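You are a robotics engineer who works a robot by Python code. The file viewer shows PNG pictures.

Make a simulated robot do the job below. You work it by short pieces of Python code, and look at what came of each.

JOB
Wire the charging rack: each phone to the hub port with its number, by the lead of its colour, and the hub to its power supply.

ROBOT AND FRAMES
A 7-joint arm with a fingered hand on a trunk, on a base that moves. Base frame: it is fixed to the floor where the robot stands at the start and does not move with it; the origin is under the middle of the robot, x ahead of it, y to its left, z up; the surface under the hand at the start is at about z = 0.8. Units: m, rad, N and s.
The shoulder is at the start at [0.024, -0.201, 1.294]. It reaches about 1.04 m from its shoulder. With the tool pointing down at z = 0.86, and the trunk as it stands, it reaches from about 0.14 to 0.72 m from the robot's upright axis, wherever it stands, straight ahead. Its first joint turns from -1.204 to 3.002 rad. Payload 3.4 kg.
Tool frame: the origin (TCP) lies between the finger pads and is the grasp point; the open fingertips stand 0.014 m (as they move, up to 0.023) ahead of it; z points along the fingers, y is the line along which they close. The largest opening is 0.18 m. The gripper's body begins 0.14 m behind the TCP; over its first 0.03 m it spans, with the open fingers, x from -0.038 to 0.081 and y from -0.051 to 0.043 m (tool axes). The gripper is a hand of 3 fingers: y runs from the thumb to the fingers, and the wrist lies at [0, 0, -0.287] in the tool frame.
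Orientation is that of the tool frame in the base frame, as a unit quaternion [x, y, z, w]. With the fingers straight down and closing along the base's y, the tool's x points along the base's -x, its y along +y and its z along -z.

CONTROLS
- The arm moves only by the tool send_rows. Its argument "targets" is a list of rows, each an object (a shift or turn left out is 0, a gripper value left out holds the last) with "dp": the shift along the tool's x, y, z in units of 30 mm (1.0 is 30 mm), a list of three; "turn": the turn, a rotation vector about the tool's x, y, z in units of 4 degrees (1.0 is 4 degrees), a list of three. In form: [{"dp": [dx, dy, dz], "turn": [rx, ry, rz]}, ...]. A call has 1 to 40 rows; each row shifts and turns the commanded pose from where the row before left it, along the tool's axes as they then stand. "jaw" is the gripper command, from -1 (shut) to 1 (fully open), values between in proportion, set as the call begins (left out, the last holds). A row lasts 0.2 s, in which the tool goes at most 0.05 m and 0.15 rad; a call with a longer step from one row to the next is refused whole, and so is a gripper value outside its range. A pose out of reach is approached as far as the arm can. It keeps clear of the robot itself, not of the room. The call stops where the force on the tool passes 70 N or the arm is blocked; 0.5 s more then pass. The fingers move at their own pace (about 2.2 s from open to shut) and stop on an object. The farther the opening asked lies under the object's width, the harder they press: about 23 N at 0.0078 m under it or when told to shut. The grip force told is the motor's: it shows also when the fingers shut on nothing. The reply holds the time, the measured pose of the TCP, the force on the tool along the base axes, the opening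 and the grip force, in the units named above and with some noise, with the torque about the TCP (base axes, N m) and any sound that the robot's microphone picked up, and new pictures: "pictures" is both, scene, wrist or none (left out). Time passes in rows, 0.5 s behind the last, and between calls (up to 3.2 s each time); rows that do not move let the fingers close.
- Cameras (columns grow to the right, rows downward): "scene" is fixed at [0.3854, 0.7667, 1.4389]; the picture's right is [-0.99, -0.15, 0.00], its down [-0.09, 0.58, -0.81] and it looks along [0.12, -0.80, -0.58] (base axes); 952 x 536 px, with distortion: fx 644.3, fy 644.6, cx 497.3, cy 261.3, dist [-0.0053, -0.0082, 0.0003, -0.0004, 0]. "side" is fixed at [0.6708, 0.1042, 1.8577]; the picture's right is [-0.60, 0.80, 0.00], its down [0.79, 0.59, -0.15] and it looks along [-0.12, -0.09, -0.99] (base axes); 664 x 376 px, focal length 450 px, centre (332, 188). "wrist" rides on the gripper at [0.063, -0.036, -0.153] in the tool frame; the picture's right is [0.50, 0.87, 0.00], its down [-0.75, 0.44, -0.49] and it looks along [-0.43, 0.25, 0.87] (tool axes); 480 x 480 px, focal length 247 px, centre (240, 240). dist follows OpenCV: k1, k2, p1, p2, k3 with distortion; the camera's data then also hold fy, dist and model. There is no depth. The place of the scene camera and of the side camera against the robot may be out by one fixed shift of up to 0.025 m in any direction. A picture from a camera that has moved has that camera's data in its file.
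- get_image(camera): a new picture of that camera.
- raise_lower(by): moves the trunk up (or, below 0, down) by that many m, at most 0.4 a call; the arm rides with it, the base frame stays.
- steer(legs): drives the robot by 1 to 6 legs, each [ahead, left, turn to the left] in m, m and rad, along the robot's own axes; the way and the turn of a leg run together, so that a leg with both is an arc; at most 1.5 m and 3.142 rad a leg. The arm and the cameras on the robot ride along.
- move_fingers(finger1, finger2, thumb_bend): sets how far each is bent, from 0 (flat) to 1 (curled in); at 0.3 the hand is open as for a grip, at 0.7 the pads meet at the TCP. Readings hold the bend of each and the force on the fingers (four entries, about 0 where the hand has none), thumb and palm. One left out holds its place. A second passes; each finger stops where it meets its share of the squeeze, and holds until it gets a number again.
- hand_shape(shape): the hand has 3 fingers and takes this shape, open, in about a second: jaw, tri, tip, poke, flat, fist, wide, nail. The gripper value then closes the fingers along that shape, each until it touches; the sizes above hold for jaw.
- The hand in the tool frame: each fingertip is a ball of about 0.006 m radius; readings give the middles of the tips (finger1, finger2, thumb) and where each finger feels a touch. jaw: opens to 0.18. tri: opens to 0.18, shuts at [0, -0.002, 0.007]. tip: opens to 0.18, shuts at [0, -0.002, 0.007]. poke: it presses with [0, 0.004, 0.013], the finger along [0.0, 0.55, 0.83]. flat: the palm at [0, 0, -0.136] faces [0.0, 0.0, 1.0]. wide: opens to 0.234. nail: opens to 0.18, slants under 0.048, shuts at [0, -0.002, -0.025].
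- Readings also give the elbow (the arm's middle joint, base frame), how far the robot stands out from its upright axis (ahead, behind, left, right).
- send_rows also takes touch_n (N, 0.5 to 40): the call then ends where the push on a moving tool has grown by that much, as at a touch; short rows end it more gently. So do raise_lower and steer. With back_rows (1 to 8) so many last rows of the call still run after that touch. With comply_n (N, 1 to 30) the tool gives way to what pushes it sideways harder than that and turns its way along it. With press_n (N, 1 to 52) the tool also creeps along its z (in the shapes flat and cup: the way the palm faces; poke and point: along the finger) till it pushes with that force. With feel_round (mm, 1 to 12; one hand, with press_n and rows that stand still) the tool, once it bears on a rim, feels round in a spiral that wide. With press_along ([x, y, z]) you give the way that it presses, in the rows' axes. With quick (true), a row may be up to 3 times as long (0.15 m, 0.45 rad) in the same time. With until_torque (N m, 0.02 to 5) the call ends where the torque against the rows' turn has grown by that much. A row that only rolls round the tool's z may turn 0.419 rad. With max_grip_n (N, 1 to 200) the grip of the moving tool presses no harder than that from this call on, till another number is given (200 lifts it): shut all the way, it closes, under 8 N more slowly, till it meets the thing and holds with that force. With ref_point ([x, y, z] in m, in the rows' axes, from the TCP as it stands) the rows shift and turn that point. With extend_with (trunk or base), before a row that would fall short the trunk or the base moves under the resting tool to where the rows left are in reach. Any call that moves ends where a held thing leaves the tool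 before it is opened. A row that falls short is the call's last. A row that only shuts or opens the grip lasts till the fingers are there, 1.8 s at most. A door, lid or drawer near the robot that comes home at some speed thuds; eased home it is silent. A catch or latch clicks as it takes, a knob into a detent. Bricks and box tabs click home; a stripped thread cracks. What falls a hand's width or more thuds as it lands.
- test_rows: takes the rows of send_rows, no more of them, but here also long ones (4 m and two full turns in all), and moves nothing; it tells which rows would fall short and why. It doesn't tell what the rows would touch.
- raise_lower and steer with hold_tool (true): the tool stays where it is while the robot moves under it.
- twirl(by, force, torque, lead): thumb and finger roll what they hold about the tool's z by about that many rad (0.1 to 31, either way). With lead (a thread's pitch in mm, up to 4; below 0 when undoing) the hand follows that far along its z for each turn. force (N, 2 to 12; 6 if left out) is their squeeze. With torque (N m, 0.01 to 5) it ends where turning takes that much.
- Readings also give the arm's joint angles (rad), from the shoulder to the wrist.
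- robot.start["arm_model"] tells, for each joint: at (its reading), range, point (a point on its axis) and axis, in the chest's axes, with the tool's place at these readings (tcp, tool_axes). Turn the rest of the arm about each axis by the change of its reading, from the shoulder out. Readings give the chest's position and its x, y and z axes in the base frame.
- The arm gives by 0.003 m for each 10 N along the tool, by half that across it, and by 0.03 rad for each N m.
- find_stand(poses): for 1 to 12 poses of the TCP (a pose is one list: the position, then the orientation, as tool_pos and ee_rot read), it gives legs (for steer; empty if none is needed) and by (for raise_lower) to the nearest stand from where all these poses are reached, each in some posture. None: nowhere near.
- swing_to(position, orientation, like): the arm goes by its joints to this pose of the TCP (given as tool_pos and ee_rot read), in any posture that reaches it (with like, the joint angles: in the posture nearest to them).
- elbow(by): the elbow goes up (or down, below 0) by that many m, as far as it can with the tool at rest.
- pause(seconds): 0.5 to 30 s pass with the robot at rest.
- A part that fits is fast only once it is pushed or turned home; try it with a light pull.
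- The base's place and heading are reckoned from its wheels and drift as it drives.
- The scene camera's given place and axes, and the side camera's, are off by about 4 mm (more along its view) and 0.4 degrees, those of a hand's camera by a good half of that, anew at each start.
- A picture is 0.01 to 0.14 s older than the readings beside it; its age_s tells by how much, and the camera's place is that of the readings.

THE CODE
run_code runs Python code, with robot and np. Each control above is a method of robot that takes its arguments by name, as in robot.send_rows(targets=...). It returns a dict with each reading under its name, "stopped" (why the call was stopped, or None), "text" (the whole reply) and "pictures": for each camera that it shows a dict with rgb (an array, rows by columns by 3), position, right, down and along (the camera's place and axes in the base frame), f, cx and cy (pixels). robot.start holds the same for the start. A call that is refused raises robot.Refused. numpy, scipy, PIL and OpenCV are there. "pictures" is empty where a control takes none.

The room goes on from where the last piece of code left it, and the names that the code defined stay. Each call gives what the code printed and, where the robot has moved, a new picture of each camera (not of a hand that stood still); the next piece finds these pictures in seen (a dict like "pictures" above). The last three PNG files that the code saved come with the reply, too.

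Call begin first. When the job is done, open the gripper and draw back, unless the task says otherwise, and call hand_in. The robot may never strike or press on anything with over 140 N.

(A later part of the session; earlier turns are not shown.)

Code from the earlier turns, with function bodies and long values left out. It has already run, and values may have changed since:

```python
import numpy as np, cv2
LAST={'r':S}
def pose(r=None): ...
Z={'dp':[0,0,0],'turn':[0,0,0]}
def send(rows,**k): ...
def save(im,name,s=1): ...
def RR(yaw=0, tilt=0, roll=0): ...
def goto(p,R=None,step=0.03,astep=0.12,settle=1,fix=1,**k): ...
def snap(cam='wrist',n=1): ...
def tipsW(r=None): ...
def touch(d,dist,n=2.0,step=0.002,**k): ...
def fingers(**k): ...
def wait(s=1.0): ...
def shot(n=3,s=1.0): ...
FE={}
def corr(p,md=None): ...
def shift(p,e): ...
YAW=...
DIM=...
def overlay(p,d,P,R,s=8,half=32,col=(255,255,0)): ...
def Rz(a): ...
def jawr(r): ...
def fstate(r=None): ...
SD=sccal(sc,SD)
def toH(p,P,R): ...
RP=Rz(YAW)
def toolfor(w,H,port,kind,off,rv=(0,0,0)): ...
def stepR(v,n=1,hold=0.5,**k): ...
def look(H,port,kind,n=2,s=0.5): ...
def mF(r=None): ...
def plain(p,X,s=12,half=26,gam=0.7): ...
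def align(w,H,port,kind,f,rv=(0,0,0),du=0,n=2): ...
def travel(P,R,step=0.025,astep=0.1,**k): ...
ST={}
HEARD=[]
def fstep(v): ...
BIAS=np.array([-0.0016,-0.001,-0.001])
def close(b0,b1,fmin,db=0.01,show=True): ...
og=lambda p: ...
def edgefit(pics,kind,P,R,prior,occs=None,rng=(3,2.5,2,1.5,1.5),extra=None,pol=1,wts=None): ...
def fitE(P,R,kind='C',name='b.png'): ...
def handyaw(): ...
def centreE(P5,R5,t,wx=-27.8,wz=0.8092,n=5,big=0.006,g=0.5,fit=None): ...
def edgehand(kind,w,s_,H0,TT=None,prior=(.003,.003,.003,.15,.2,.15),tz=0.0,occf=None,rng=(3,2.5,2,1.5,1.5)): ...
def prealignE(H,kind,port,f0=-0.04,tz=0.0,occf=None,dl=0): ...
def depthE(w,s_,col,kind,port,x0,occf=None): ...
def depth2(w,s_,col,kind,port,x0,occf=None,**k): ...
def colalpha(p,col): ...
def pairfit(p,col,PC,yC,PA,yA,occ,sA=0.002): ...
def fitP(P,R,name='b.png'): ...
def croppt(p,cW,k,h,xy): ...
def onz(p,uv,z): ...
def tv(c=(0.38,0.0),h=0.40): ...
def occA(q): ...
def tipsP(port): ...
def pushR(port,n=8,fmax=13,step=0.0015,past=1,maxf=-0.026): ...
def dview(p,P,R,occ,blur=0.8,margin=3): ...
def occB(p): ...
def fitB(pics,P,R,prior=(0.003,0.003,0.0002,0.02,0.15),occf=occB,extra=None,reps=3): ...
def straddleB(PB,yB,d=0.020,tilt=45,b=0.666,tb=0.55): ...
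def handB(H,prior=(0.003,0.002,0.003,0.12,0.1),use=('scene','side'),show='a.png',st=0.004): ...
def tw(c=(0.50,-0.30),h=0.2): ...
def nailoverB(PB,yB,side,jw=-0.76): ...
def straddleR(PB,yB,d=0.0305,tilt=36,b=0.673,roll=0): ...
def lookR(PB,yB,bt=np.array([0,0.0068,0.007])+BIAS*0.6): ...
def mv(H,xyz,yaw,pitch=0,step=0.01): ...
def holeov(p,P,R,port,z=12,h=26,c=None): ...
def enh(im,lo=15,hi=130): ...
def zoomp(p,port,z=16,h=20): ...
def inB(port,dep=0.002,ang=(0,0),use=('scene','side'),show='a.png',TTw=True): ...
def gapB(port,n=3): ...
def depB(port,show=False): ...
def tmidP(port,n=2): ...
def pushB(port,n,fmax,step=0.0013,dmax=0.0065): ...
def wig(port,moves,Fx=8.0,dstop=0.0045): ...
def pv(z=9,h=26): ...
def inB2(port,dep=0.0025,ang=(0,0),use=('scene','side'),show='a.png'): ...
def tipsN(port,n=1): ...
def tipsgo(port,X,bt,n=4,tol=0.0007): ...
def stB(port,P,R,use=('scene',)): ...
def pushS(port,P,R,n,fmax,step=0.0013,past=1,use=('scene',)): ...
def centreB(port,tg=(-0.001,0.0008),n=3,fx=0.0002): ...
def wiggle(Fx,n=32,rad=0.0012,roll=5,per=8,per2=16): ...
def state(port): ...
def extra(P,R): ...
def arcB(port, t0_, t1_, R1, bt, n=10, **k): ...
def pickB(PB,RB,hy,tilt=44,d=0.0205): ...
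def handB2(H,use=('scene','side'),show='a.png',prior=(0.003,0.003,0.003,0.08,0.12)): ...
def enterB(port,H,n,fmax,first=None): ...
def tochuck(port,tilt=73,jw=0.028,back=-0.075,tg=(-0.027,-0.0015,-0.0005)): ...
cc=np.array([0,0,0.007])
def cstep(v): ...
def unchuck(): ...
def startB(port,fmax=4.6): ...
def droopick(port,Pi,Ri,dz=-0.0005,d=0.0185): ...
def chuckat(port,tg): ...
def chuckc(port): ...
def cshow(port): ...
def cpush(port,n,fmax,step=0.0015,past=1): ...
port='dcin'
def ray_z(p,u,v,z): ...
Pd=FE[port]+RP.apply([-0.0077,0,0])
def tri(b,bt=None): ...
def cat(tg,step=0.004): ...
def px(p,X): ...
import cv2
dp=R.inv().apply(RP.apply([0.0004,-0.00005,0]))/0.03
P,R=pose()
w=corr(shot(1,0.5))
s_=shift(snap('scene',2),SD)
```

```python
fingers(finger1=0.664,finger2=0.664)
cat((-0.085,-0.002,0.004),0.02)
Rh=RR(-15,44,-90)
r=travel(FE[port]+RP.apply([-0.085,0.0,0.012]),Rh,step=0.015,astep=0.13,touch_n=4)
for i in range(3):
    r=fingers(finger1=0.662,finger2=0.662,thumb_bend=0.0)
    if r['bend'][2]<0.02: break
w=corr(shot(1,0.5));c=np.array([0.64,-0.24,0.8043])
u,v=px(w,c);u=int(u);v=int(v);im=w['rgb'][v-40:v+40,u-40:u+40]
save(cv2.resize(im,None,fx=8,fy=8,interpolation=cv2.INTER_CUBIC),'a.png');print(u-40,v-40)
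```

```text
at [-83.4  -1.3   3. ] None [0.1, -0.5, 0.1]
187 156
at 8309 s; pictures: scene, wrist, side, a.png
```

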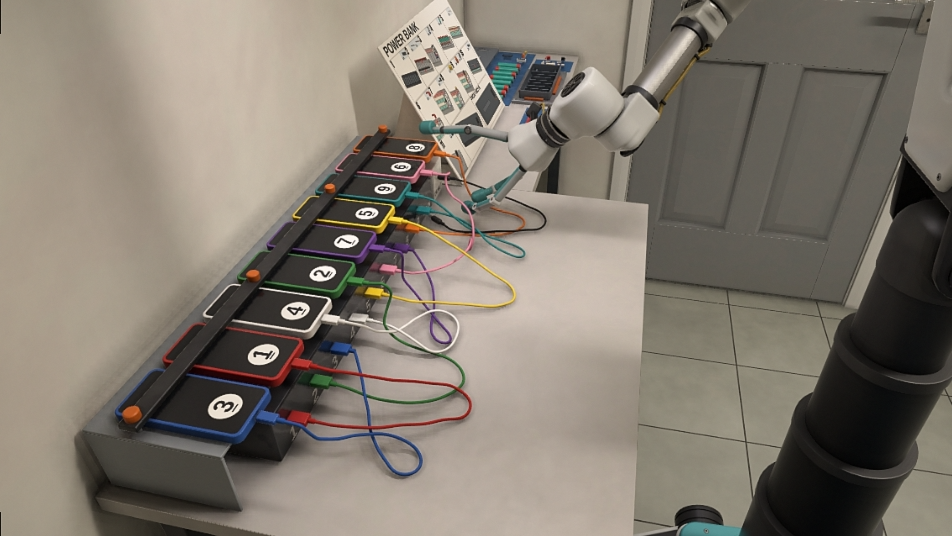

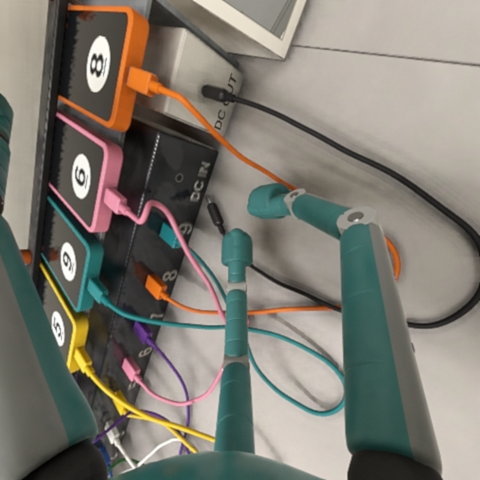

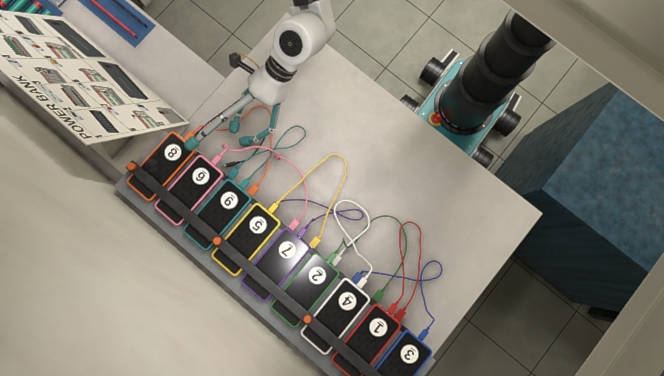

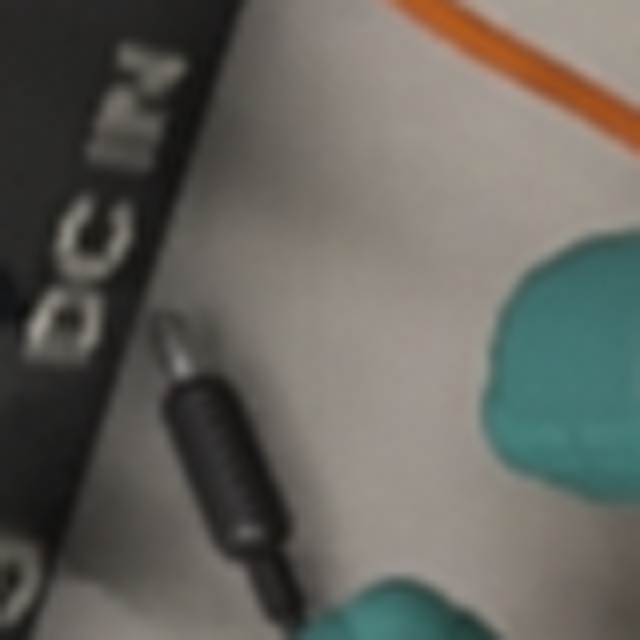

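```python
a=ray_z(w,210.5,204.3,0.8043);b_=ray_z(w,222.75,233.6,0.8043);y0=np.arctan2(*(a-b_)[[1,0]]);print(a,np.degrees(y0))
PB,RB=a,Rz(y0);hy=-20
Rh=RR(hy,44,-90);G=PB+RB.apply([-0.016,0,0]);G[2]=0.807;bt=np.array([0,0.0068,0.007])+BIAS*0.6
fingers(finger1=0.659,finger2=0.659)
r=goto(G+[-0.022,-0.012,0.016]-Rh.apply(bt),Rh,fix=0,step=0.01,astep=0.08,touch_n=4);print(r['stopped'])
r=goto(G+[0,0,0.010]-Rh.apply(bt),Rh,fix=0,step=0.005,touch_n=4);print(r['stopped'])
ST['F0']=mF(wait(0.5))
for i in range(3):
    touch([0,0,-1],0.014,n=1.3,step=0.0015)
    if tipsW()[:2,2].max()<0.8092: break
P,Rm=pose();e=Rz(-y0).apply(P+Rm.apply(bt)-PB);print('mid',(e*1e3).round(1))
if abs(e[1])>0.001: stepR(RP.inv().apply(RB.apply([0,-e[1]*0.8,0.0005])),hold=0)
close(0.678,0.678,1);close(0.684,0.684,1)
stepR([-0.010,-0.022,0.001],n=6,hold=0);fstate()
close(0.679,0.679,1)
r=touch([0,0,-1],0.005,n=2.0,step=0.001);fstate()
close(0.685,0.685,1);close(0.691,0.691,1);fstate()
w=corr(shot(1,0.5));save(plain(w,tipsW()[:2].mean(0),10,32),'a.png')
stepR([0,0,0.003],hold=0);stepR([0,0,0.005],n=2,hold=0);fstate()
```

```text
[ 0.6585 -0.225   0.8043] -37.519448267905396
None
None
mid [-14.8  -2.6   5. ]
0.678 [[11.3, 6.7, 8.3], [-11.6, 8.5, 6.5]] [0.1, 0.1] [0.67, 0.66] [0.8098 0.8098]
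0.684 [[9.8, 6.4, 8.0], [-9.1, 3.5, 7.5]] [3.1, 3.3] [0.68, 0.69] [0.8101 0.8124]
tips [[10.4, 7.8, 7.3], [-7.6, 4.2, 6.0], [0.1, -138.0, -14.9]] f 2.8 3.0 0.0 g 3.2 w 0.1329 F [-0.3, 0.6, 0.4] z 0.8209
0.679 [[12.0, 5.6, 6.8], [-11.9, 5.6, 7.2]] [0.1, 0.0] [0.67, 0.67] [0.8122 0.8118]
tips [[12.0, 5.6, 6.8], [-11.0, 5.6, 7.0], [-0.6, -137.7, -15.3]] f 0.9 1.5 0.1 g 0.9 w 0.1304 F [0.2, -0.4, 2.4] z 0.8162
0.685 [[8.9, 4.2, 6.8], [-9.9, 6.0, 7.7]] [4.0, 4.5] [0.68, 0.68] [0.8081 0.8061]
0.691 [[8.8, 5.7, 8.5], [-10.6, 4.8, 8.7]] [6.0, 6.5] [0.68, 0.68] [0.8061 0.8064]
tips [[8.8, 5.7, 8.5], [-10.6, 4.8, 8.7], [0.5, -138.8, -15.5]] f 6.0 6.5 0.0 g 6.1 w 0.1297 F [-0.29, -0.02, 0.99] z 0.8161
tips [[8.3, 6.6, 8.4], [-9.6, 4.9, 9.0], [0.0, -136.8, -15.2]] f 5.7 5.6 0.0 g 5.0 w 0.1303 F [0.9, -0.3, -0.1] z 0.8252
at 8327 s; pictures: scene, wrist, side, a.png
```

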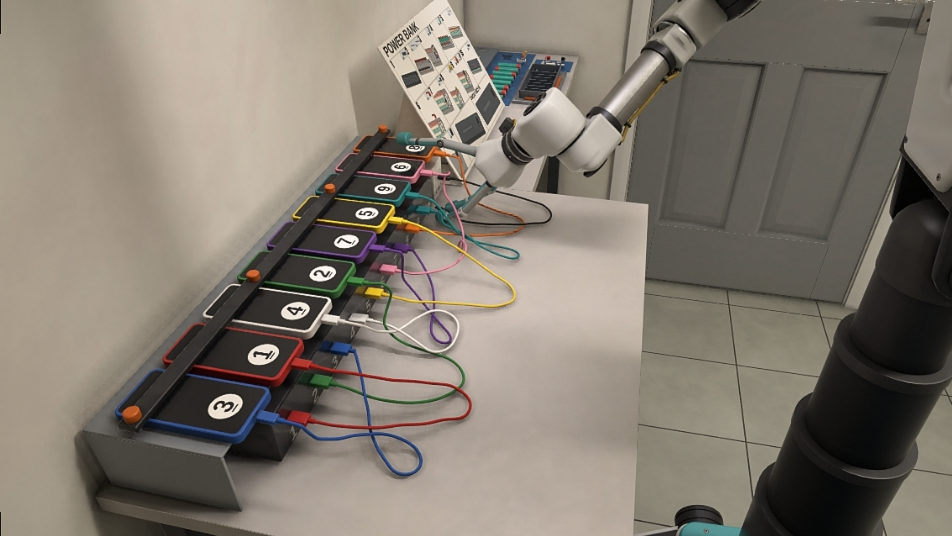

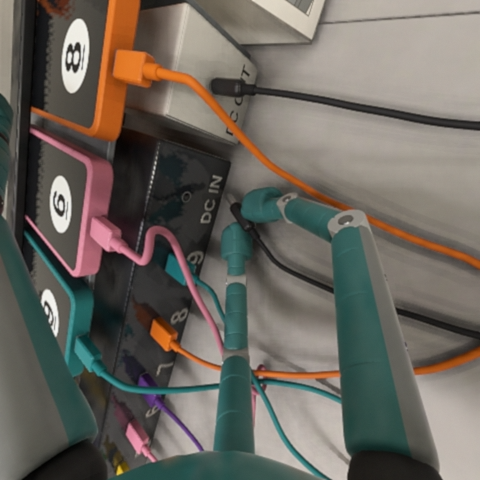

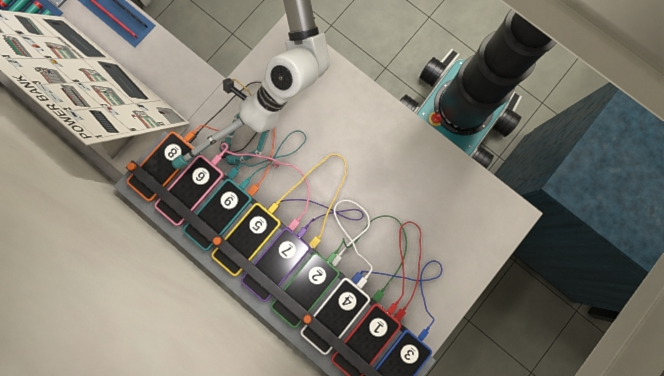

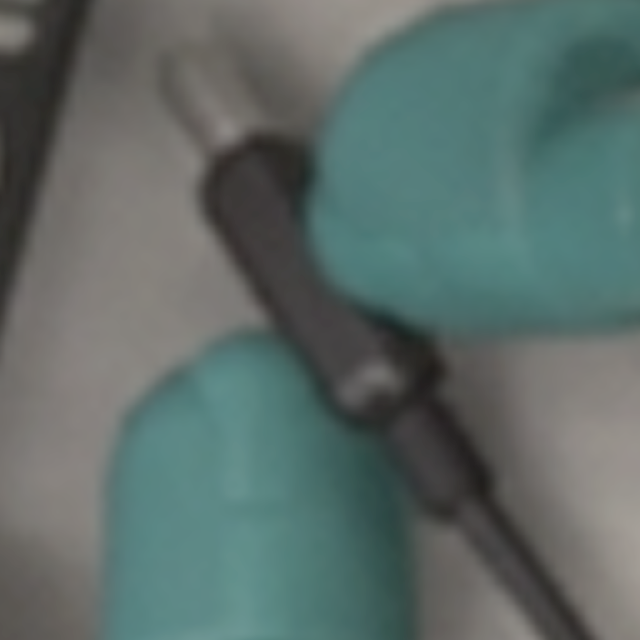

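```python
Rg=Rz(np.radians(-35))
w=corr(shot(1,0.5));c=tipsW()[:2].mean(0);H=toH(w,c+Rg.apply([0.015,0.001,-0.003]),Rg)
mv(H,[0.632,-0.250,0.828],-20,step=0.008)
mv(H,[0.628,-0.241,0.842],-3,step=0.008);fstate()
H,w=handB2(H,show='c.png',prior=(0.003,0.003,0.003,0.12,0.15))
r=travel(*toolfor(w,H,port,'B',[-0.007,0,0]),step=0.008,astep=0.05,touch_n=3)
w=align(w,H,port,'B',-0.0025,n=2)
ST['F0']=mF(wait(0.6));ST['n0']=len(HEARD)
ims=[];w,o=look(H,port,'B',n=1);F=np.zeros(3)
for i in range(7):
    up=0.0002+0.0001*max(0,-F[0])
    F=fstep(np.array([0.0014,-0.4*o[1] if abs(o[1])>0.0004 else 0,0.4*(up-o[2]) if abs(up-o[2])>0.0004 else 0]))
    w,o=look(H,port,'B',n=1);print('   ',(o*1e3).round(2))
    if F[0]<-4.5 or min(LAST['r']['finger forces'][:2])<3: break
save(np.hstack([enh(overlay(w,DIM['B'],Pd,RP,16,22),10,150),enh(plain(w,FE[port]+RP.apply([-0.006,0,0]),16,22),10,150)]),'b.png');fstate()
```

```text
at [0.632, -0.25, 0.828] F [0.2, 0.9, -0.3] ff [5.7, 5.7]
at [0.628, -0.241, 0.842] F [-0.1, -0.2, 0.0] ff [5.6, 5.7]
tips [[8.3, 6.6, 8.4], [-9.6, 4.9, 9.0], [0.5, -138.3, -14.4]] f 5.6 5.7 0.0 g 5.5 w 0.1304 F [-0.1, -0.2, 0.0] z 0.8544
B [ 0.6268 -0.2427  0.8422] yaw,pitch [-0.  -2.6] +- [0.21 0.23 0.38] [1.5 0.9] rms 4.0
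touch [[-14.6, -7.7, 3.3], [-17.3, 2.7, 3.1]] ff [5.7, 5.6]
aligned [-2.93 -0.81 -1.06]
  F [ 0.3 -0.2 -0.2] [5.6, 5.6]
    [-2.27  0.29  0.3 ]
  F [-0.7  0.1  0.1] [5.7, 5.6]
    [-0.28  0.16  0.18]
  F [-1.6 -0.3  0.2] [5.9, 5.5]
    [ 0.5   0.46 -0.19]
  F [-2.5  0.   0.1] [5.8, 5.7]
    [1.6  0.62 0.5 ]
  F [-3.1 -0.5  0.6] [5.9, 5.7]
    [2.98 0.07 0.78]
  F [-3.3 -0.3  0.3] [6.0, 5.8]
    [ 3.62 -0.07  0.69]
  F [-4.1  0.4  0.7] [6.2, 5.8]
    [ 4.37  0.54 -0.1 ]
tips [[7.9, 9.2, 7.0], [-10.9, 7.2, 9.2], [0.5, -138.3, -14.4]] f 6.2 5.8 0.0 g 5.9 w 0.1329 F [-3.99, 0.2, 0.13] z 0.8519
at 8351 s; pictures: scene, wrist, side, c.png, b.png
```

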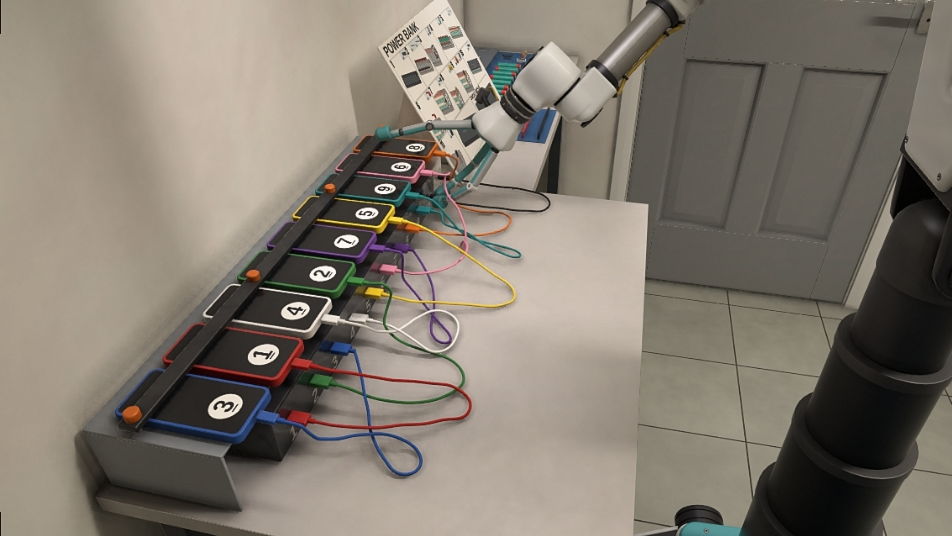

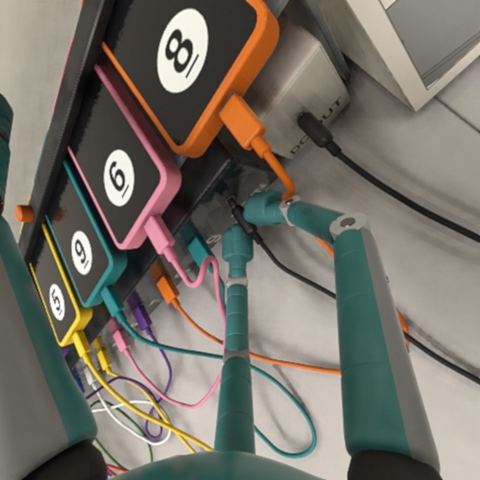

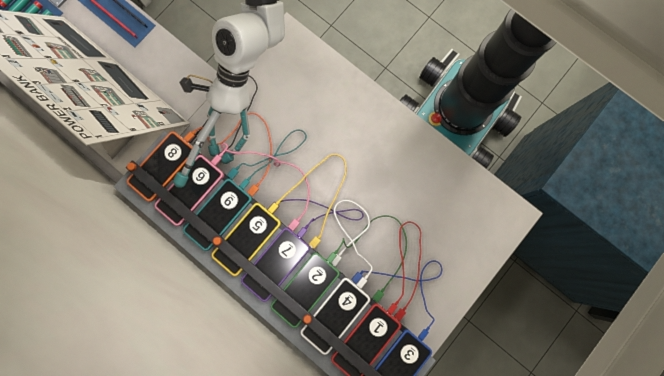

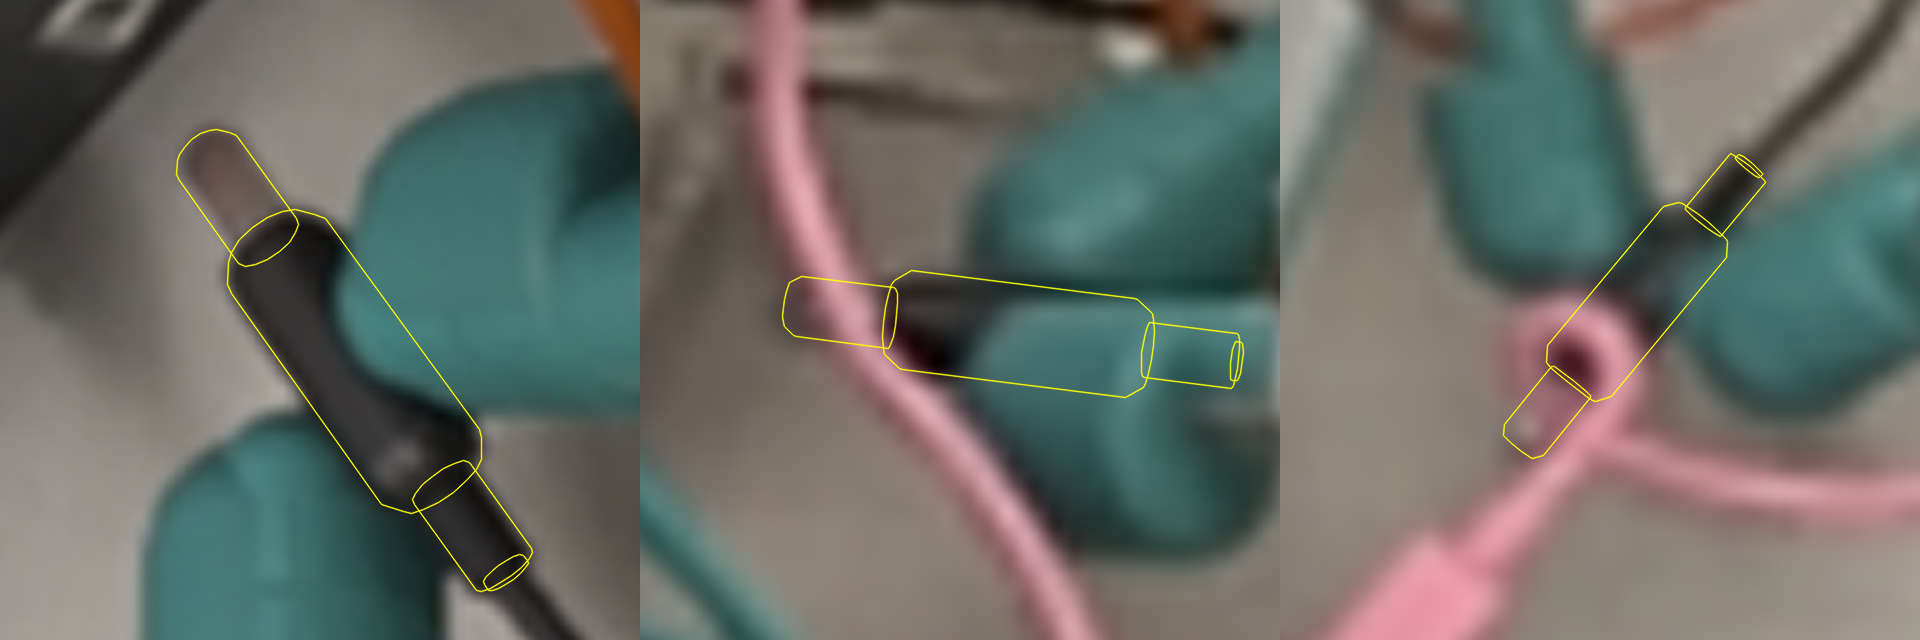

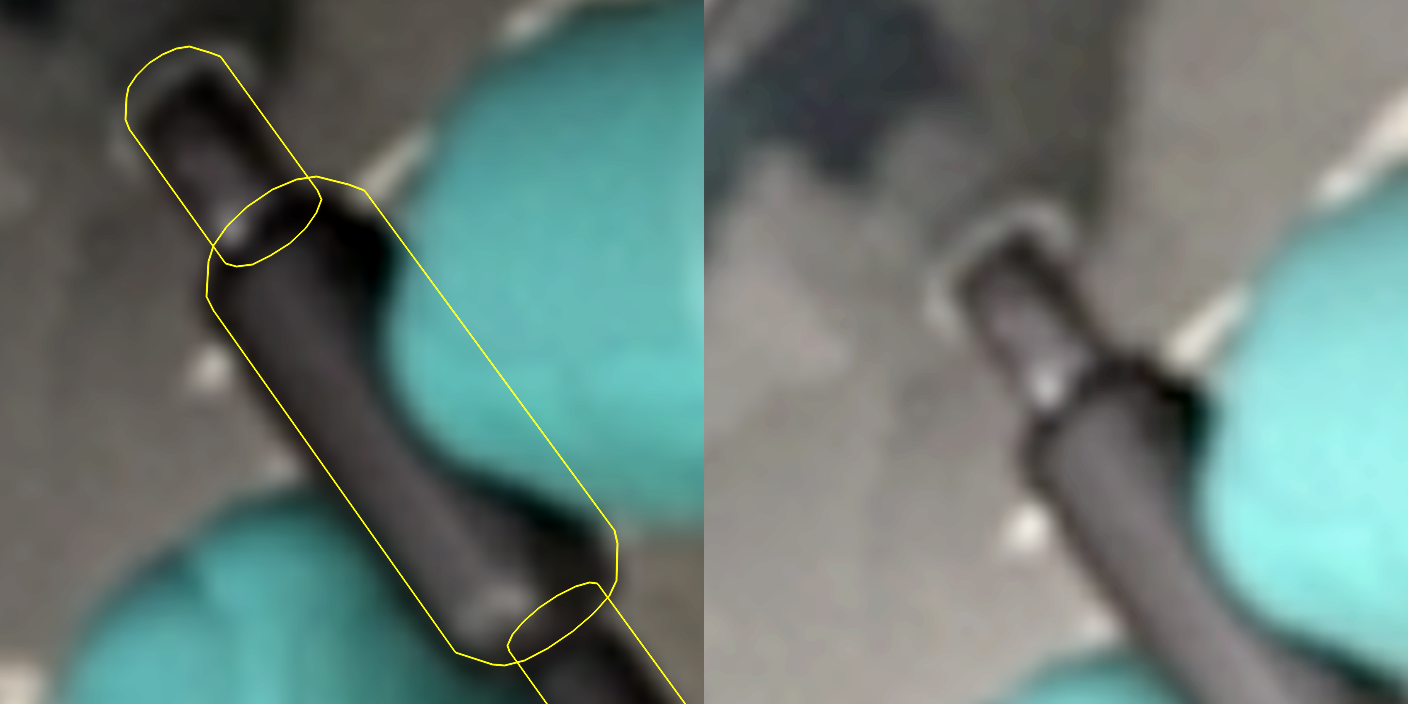

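```python
for i in range(4):
    F=fstep(np.array([0.0012,0,0.0001]))
    if F[0]<-5.4 or min(LAST['r']['finger forces'][:2])<2.5: break
for i in range(3):
    if F[0]>-2.8: break
    F=fstep(np.array([-0.0016,0,-0.0002]))
fingers(finger1=0.683,finger2=0.683);fingers(finger1=0.660,finger2=0.660)
R=pose()[1];goto(FE[port]+RP.apply([-0.07,0,0.004])-R.apply([0,0.010,0.007]),R,fix=0,step=0.01,touch_n=3)
Rh=RR(np.degrees(YAW),73,-90)
travel(FE[port]+RP.apply([-0.07,0,0.004])-Rh.apply(cc),Rh,step=0.008,astep=0.09,touch_n=3)
for i in range(3):
    r=fingers(finger1=0.652,finger2=0.652,thumb_bend=0.62)
    if r['bend'][2]>0.6: break
cat((-0.046,0.0005,-0.012),0.006);cat((-0.028,0.0005,-0.012),0.005)
fingers(finger1=0.691,finger2=0.691)
cat((-0.0265,0.0,-0.0038),0.002)
for i in range(2):
    wait(0.5);P,R=pose();t=RP.inv().apply(P+R.apply(cc)-FE[port]);e=np.array([-0.0255,-0.0005,-0.003])-t;print((t*1e3).round(1))
    if np.abs(e[1:]).max()<0.0008: break
    stepR(np.r_[max(e[0],0),e[1:]]*0.6,hold=0)
fstate();w=corr(shot(1,0.5));s_=shift(snap('scene',2),SD)
save(np.hstack([enh(overlay(w,DIM['B'],Pd,RP,12,28),5,110),enh(overlay(s_,DIM['B'],Pd,RP,21,16),10,170)]),'b.png')
```

```text
F [-4.5 -0.5  0.2] [6.4, 5.8]
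  F [-5.7 -0.6  0.6] [6.6, 5.9]
  F [-4.3 -0.4  0.8] [6.4, 5.9]
  F [-2.4 -0.6  0.2] [5.9, 5.7]
at [-44.    0.4 -13.5] None [-0.3, -0.1, 0.0]
at [-29.    0.6 -12.2] None [-0.8, 0.3, -0.2]
at [-25.8  -0.1  -4.3] None [-0.2, 0.4, 0.5]
[-25.5  -0.2  -4.1]
[-25.5  -0.2  -4.2]
tips [[6.8, 5.4, 7.3], [-7.1, 4.9, 8.3], [-0.4, -25.0, 6.6]] f 0.2 0.1 0.0 g 0.0 w 0.0154 F [-0.2, 0.6, 0.1] z 0.8389
at 8372 s; pictures: scene, wrist, side, b.png
```

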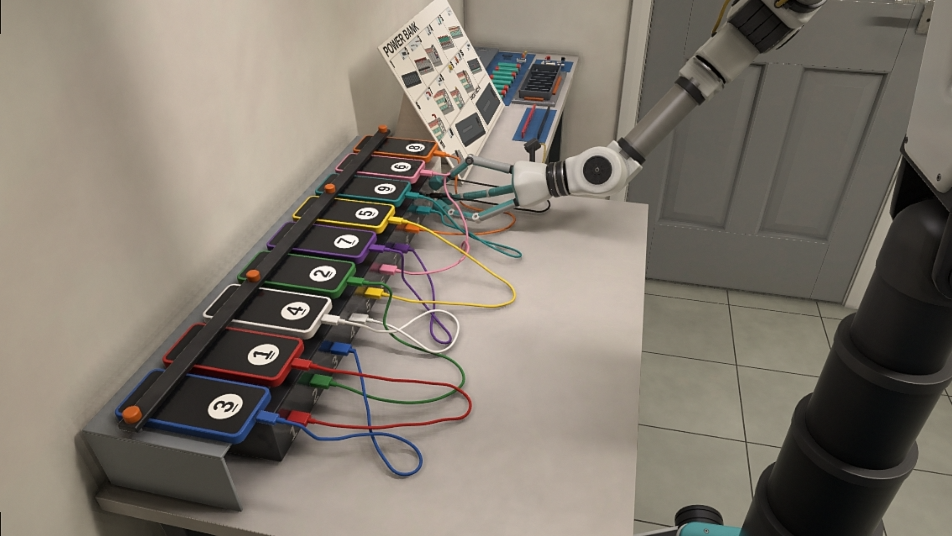

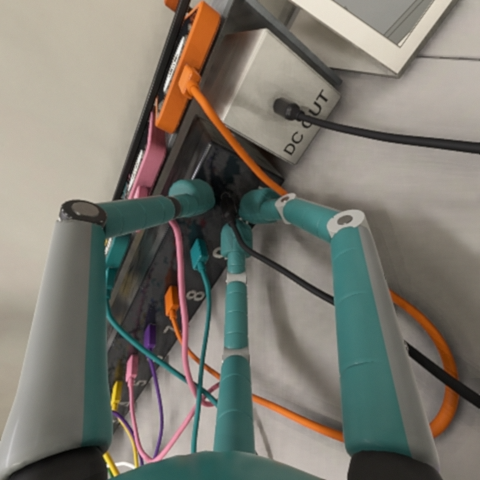

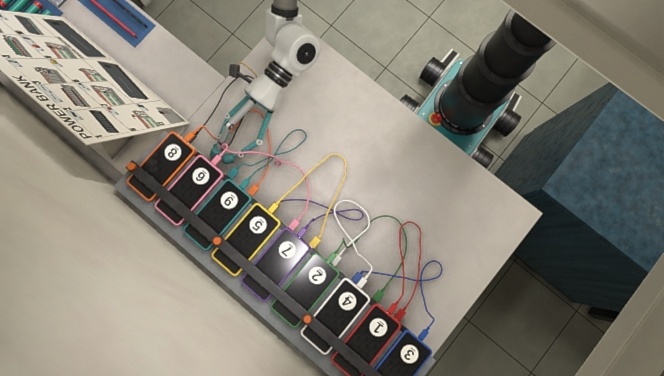

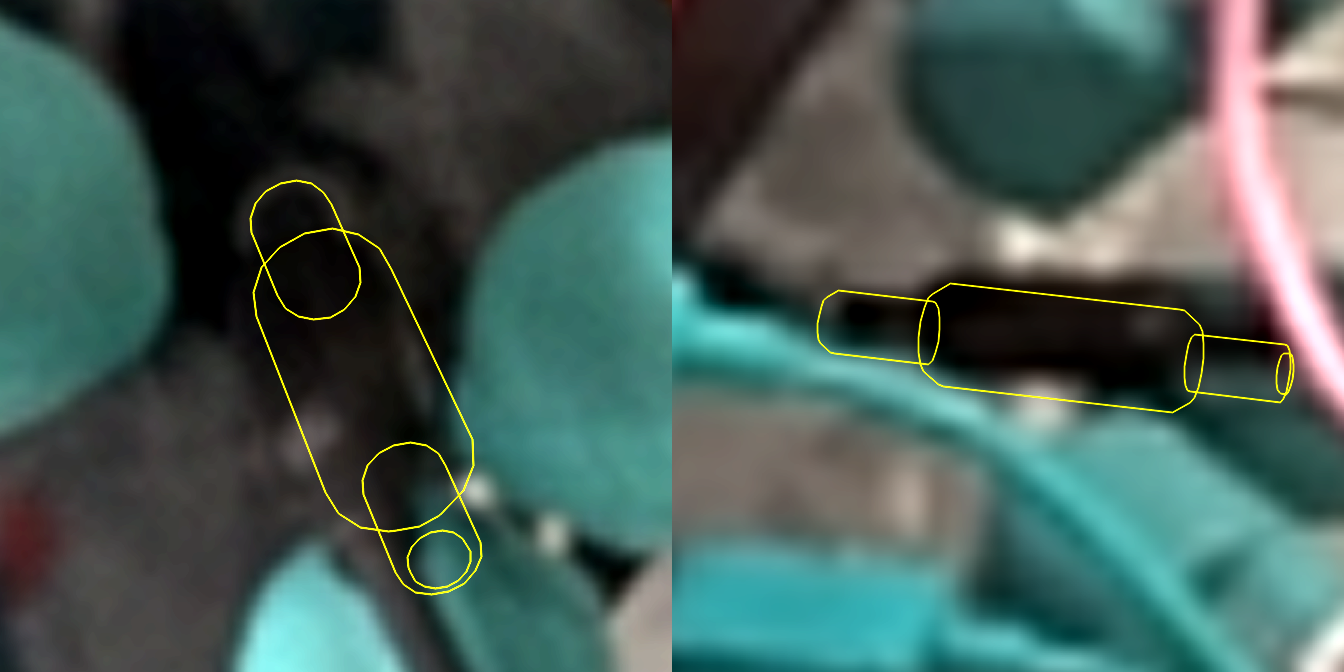

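```python
stepR([0.0003,0,-0.0014],hold=0)
ST['F0']=mF(wait(0.5));ST['n0']=len(HEARD);n0=len(HEARD)
fingers(thumb_bend=0.655)
P,R=pose();dp=R.inv().apply(RP.apply([0.0003,0,0]))/0.03
send([{'dp':list(dp)}]*5,jaw=-1,max_grip_n=6);wait(0.5);fstate();c=chuckc(port);print(c*1e3)
send([Z]*3,jaw=-1,max_grip_n=12);fstate();c=chuckc(port);sn=None
for i in range(13):
    if not np.isfinite(c).all(): break
    F,c=cstep([0.0015,np.clip(0.3*(-0.0008-c[1]),-0.0005,0.0005),np.clip(0.4*(0.0-c[2]),-0.0007,0.0003)]);t=np.array(LAST['r']['fingertips'])*1e3;print('     y',t[:,1].round(1))
    if len(HEARD)>n0 and sn is None: sn=i
    if F[0]<-15 or (sn is not None and i>=sn+2) or c[0]>-0.0125 or t[2,1]>-4: break
print('heard',HEARD[n0:]);fstate()
if sn is not None:
    cstep([-0.002,0,0]);send([Z]*4,jaw=jawr(0.016));stepR([-0.035,0,0],n=6,hold=0,touch_n=3)
w=corr(shot(1,0.5));s_=shift(snap('scene',2),SD)
save(np.hstack([enh(overlay(w,DIM['B'],FE[port],RP,12,28),5,110),enh(overlay(s_,DIM['B'],FE[port],RP,16,21),10,170)]),'b.png')
```

```text
tips [[5.0, 4.0, 8.0], [-4.5, 2.3, 8.2], [0.7, -14.9, 8.5]] f 0.0 7.5 8.7 g 6.2 w 0.0061 F [-1.19, 0.3, 1.5] z 0.8381
[nan nan nan]
tips [[4.1, 3.9, 6.5], [-4.5, 2.3, 8.2], [0.3, -13.6, 7.1]] f 0.1 0.0 14.1 g 12.0 w 0.0076 F [-0.87, 0.17, 1.4] z 0.8381
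heard []
tips [[4.1, 3.9, 6.5], [-4.5, 2.3, 8.2], [0.3, -13.6, 7.1]] f 0.1 0.0 14.1 g 12.0 w 0.0076 F [-0.87, 0.17, 1.4] z 0.8381
at 8377 s; pictures: scene, wrist, side, b.png
```

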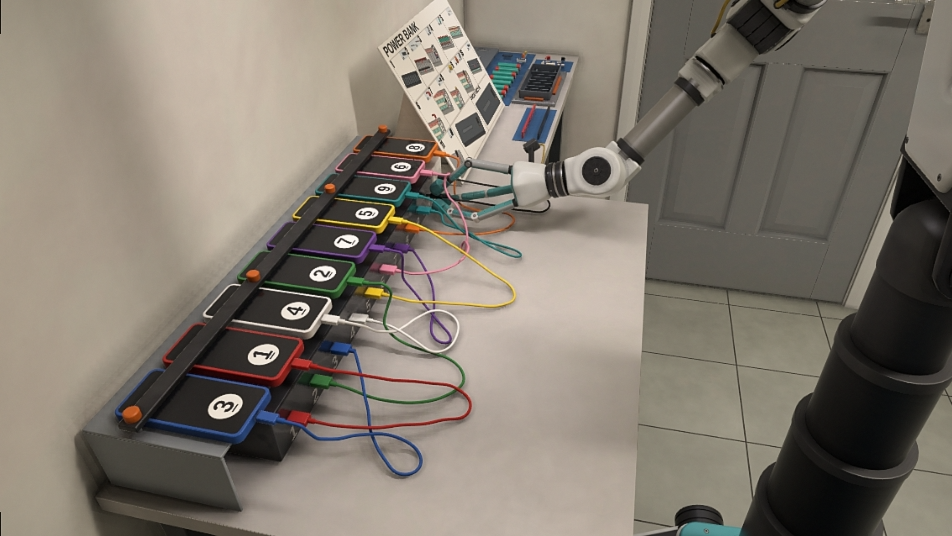

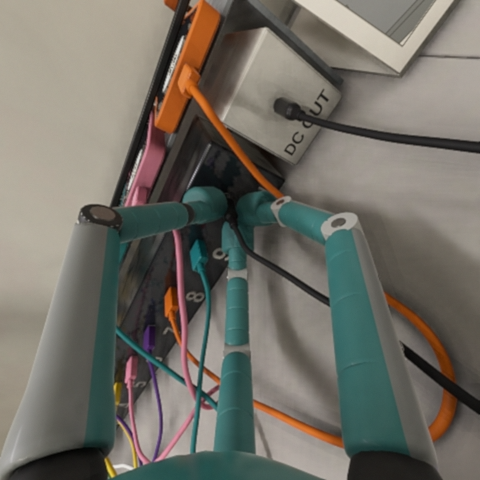

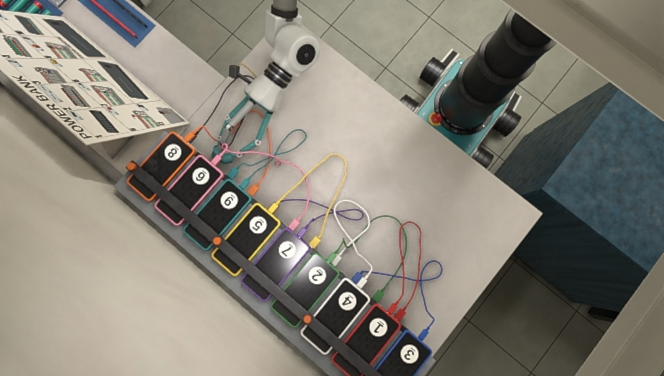

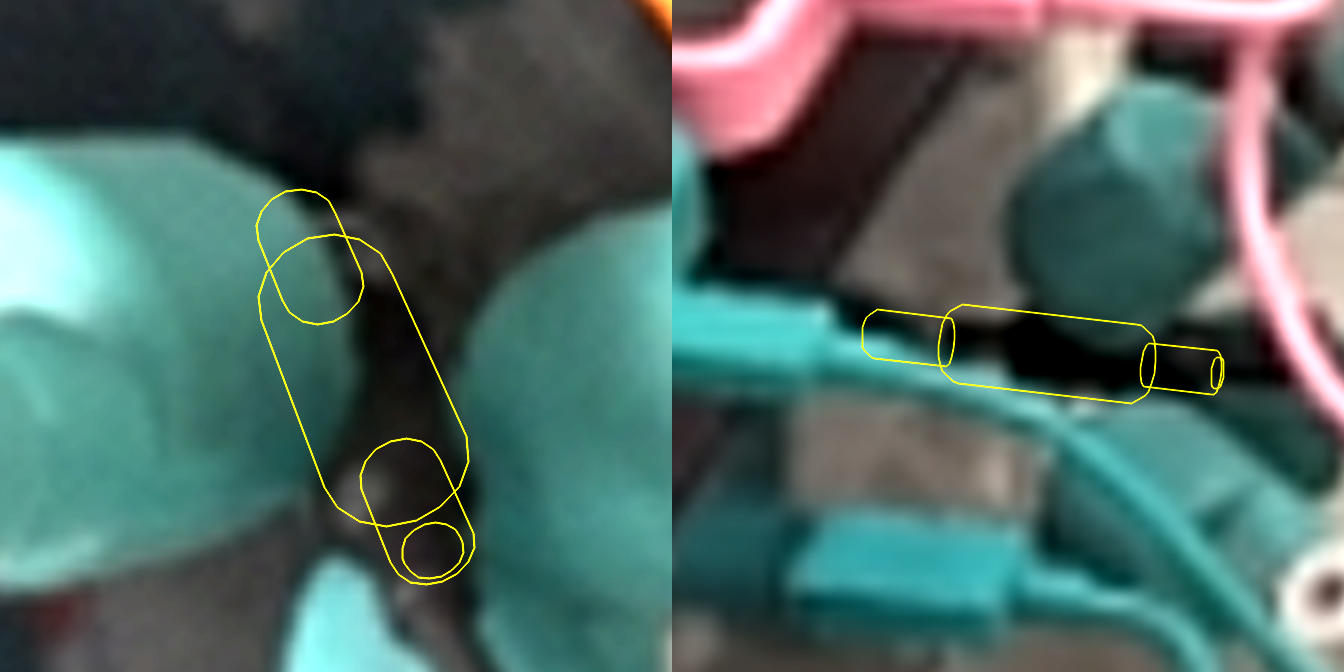

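```python
sn=None
for i in range(13):
    stepR([0.0015,0,0],hold=0);r=wait(0.5);F=RP.inv().apply(mF(r)-ST['F0']);t=np.array(r['fingertips'])*1e3
    P,R=pose();tx=(RP.inv().apply(tipsW()-FE[port])*1e3)
    print(F.round(1),'thumb',tx[2].round(1),'f',tx[:2,0].round(1),'ty',t[:,1].round(1),r['finger forces'],HEARD[n0:])
    if len(HEARD)>n0 and sn is None: sn=i
    if F[0]<-17 or (sn is not None and i>=sn+2) or tx[2,0]>-6.5 or t[2,1]>-5: break
if sn is not None:
    stepR([-0.002,0,0],hold=0);send([Z]*4,jaw=jawr(0.016));stepR([-0.035,0,0],n=6,hold=0,touch_n=3)
w=corr(shot(1,0.5));s_=shift(snap('scene',2),SD)
save(np.hstack([enh(overlay(w,DIM['B'],FE[port],RP,12,28),5,110),enh(overlay(s_,DIM['B'],FE[port],RP,16,21),10,170)]),'b.png')
```

```text
[-3.1 -0.1  1. ] thumb [-21.5  -1.3  10.7] f [-27.1 -25.1] ty [  3.9   2.3 -13.6] [0.0, 0.0, 0.0, 0.1, 14.2, 0.0] []
[-4.9  0.1  1.9] thumb [-20.4  -0.3  10.5] f [-25.3 -23.3] ty [  3.9   3.6 -14. ] [0.1, 0.1, 0.0, 0.0, 15.2, 0.0] []
[-5.7 -0.1  2.4] thumb [-19.1   0.9   9.5] f [-24.1 -22. ] ty [  3.9   3.6 -14. ] [0.0, 0.0, 0.0, 0.0, 15.7, 0.1] []
[-7.3  0.1  2. ] thumb [-18.5   0.5  10.2] f [-23.4 -21.4] ty [  3.9   3.6 -14. ] [0.1, 0.1, 0.0, 0.1, 15.8, 0.1] []
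[-8.3 -0.3  1.9] thumb [-18.1   0.5  10.3] f [-23. -21.] ty [  3.9   3.6 -14. ] [0.0, 0.0, 0.0, 0.0, 15.9, 0.0] []
[-8.8  0.4  2.4] thumb [-17.8   0.2   9.2] f [-22.5 -20.5] ty [  3.9   3.6 -12.9] [0.0, 0.0, 0.1, 0.0, 16.5, 0.0] []
[-10.1  -0.    2.1] thumb [-17.8   0.9   9. ] f [-22.6 -20.5] ty [  3.9   3.6 -12.9] [0.0, 0.1, 0.1, 0.1, 16.7, 0.0] []
[-12.6  -0.6   2.7] thumb [-17.2   0.9   8.2] f [-20.4 -21.4] ty [  4.2   4.8 -12.9] [0.0, 0.1, 0.1, 0.0, 17.8, 0.1] []
[-14.5  -0.3   3.2] thumb [-16.    1.    6.8] f [-17.9 -18.2] ty [  4.2   5.6 -11.6] [0.0, 0.0, 0.0, 0.1, 18.9, 0.0] []
[-15.7  -0.7   4.3] thumb [-16.    2.3   7.3] f [-18.  -18.2] ty [  4.2   5.6 -11.6] [0.1, 0.1, 0.0, 0.0, 19.8, 0.0] []
   HEARD snap at 8387.2
[-13.   -0.1   3.7] thumb [-12.2   0.3   7.4] f [-14.1 -14.4] ty [  4.2   5.6 -11.6] [0.0, 0.0, 0.0, 0.1, 18.3, 0.0] [(8387.2, 'snap')]
[-13.3  -1.3   4.2] thumb [-11.8   0.4   7.3] f [-13.7 -14. ] ty [  4.2   5.6 -11.6] [0.0, 0.0, 0.0, 0.0, 19.2, 0.0] [(8387.2, 'snap')]
[-14.2  -1.3   4.6] thumb [-11.7   0.4   7.2] f [-13.6 -13.9] ty [  4.2   5.6 -11.6] [0.1, 0.1, 0.0, 0.1, 19.5, 0.0] [(8387.2, 'snap')]
at 8394 s; pictures: scene, wrist, side, b.png
```

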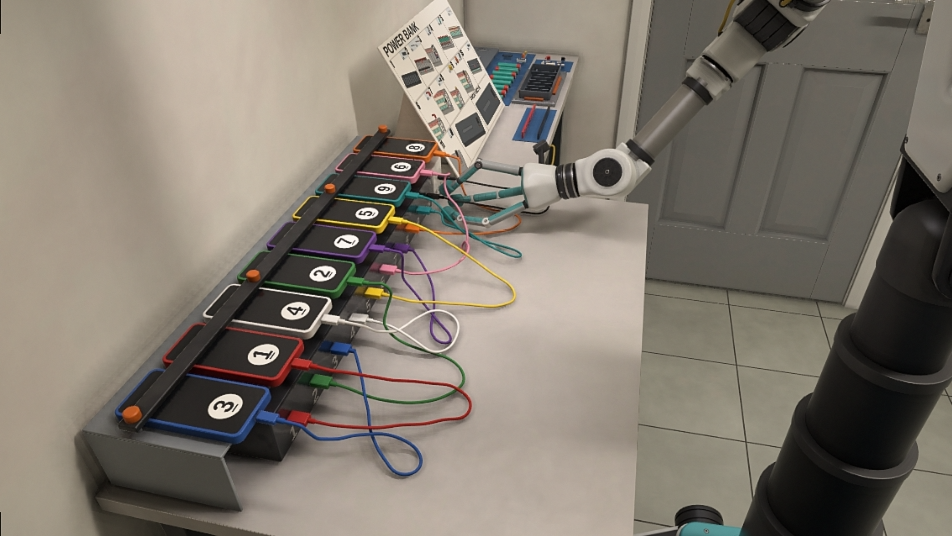

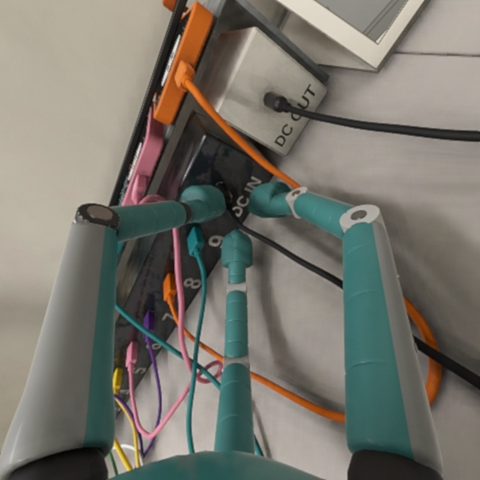

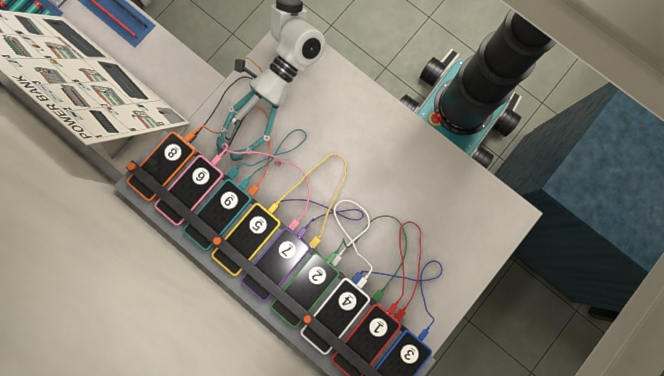

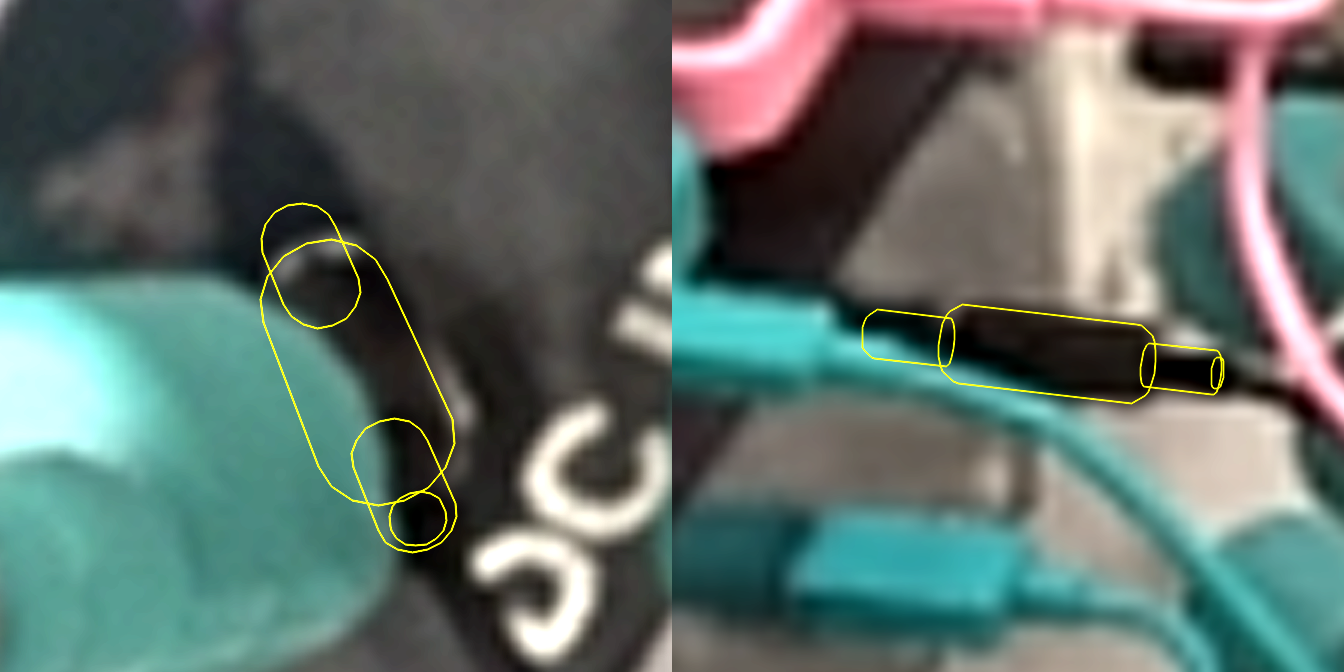

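```python
send([Z]*3,jaw=jawr(0.024))
stepR([-0.06,0,0.012],n=6,hold=0,touch_n=5)
stepR([-0.03,0,0.05],n=5,hold=0,touch_n=5)
r=stepR([-0.01,0,0.10],n=6,hold=0)
P,R=pose();travel(np.array([0.48,-0.18,1.06]),RR(np.degrees(YAW),50,-90),step=0.03,astep=0.12)
send([Z]*8,jaw=1);fstate()
s_=snap('scene',2);save(cv2.resize(s_['rgb'][120:470,230:560],None,fx=3.5,fy=3.5,interpolation=cv2.INTER_CUBIC),'a.png')
print(HEARD[-2:])
```

```text
tips [[83.8, 47.6, 8.2], [-82.8, 48.2, 7.8], [-0.3, -95.7, 7.3]] f 0.1 0.0 0.0 g 0.1 w 0.1798 F [0.08, 0.06, 0.09] z 1.06
[(7925.3, 'snap'), (8387.2, 'snap')]
at 8409 s; pictures: scene, wrist, side, a.png
```

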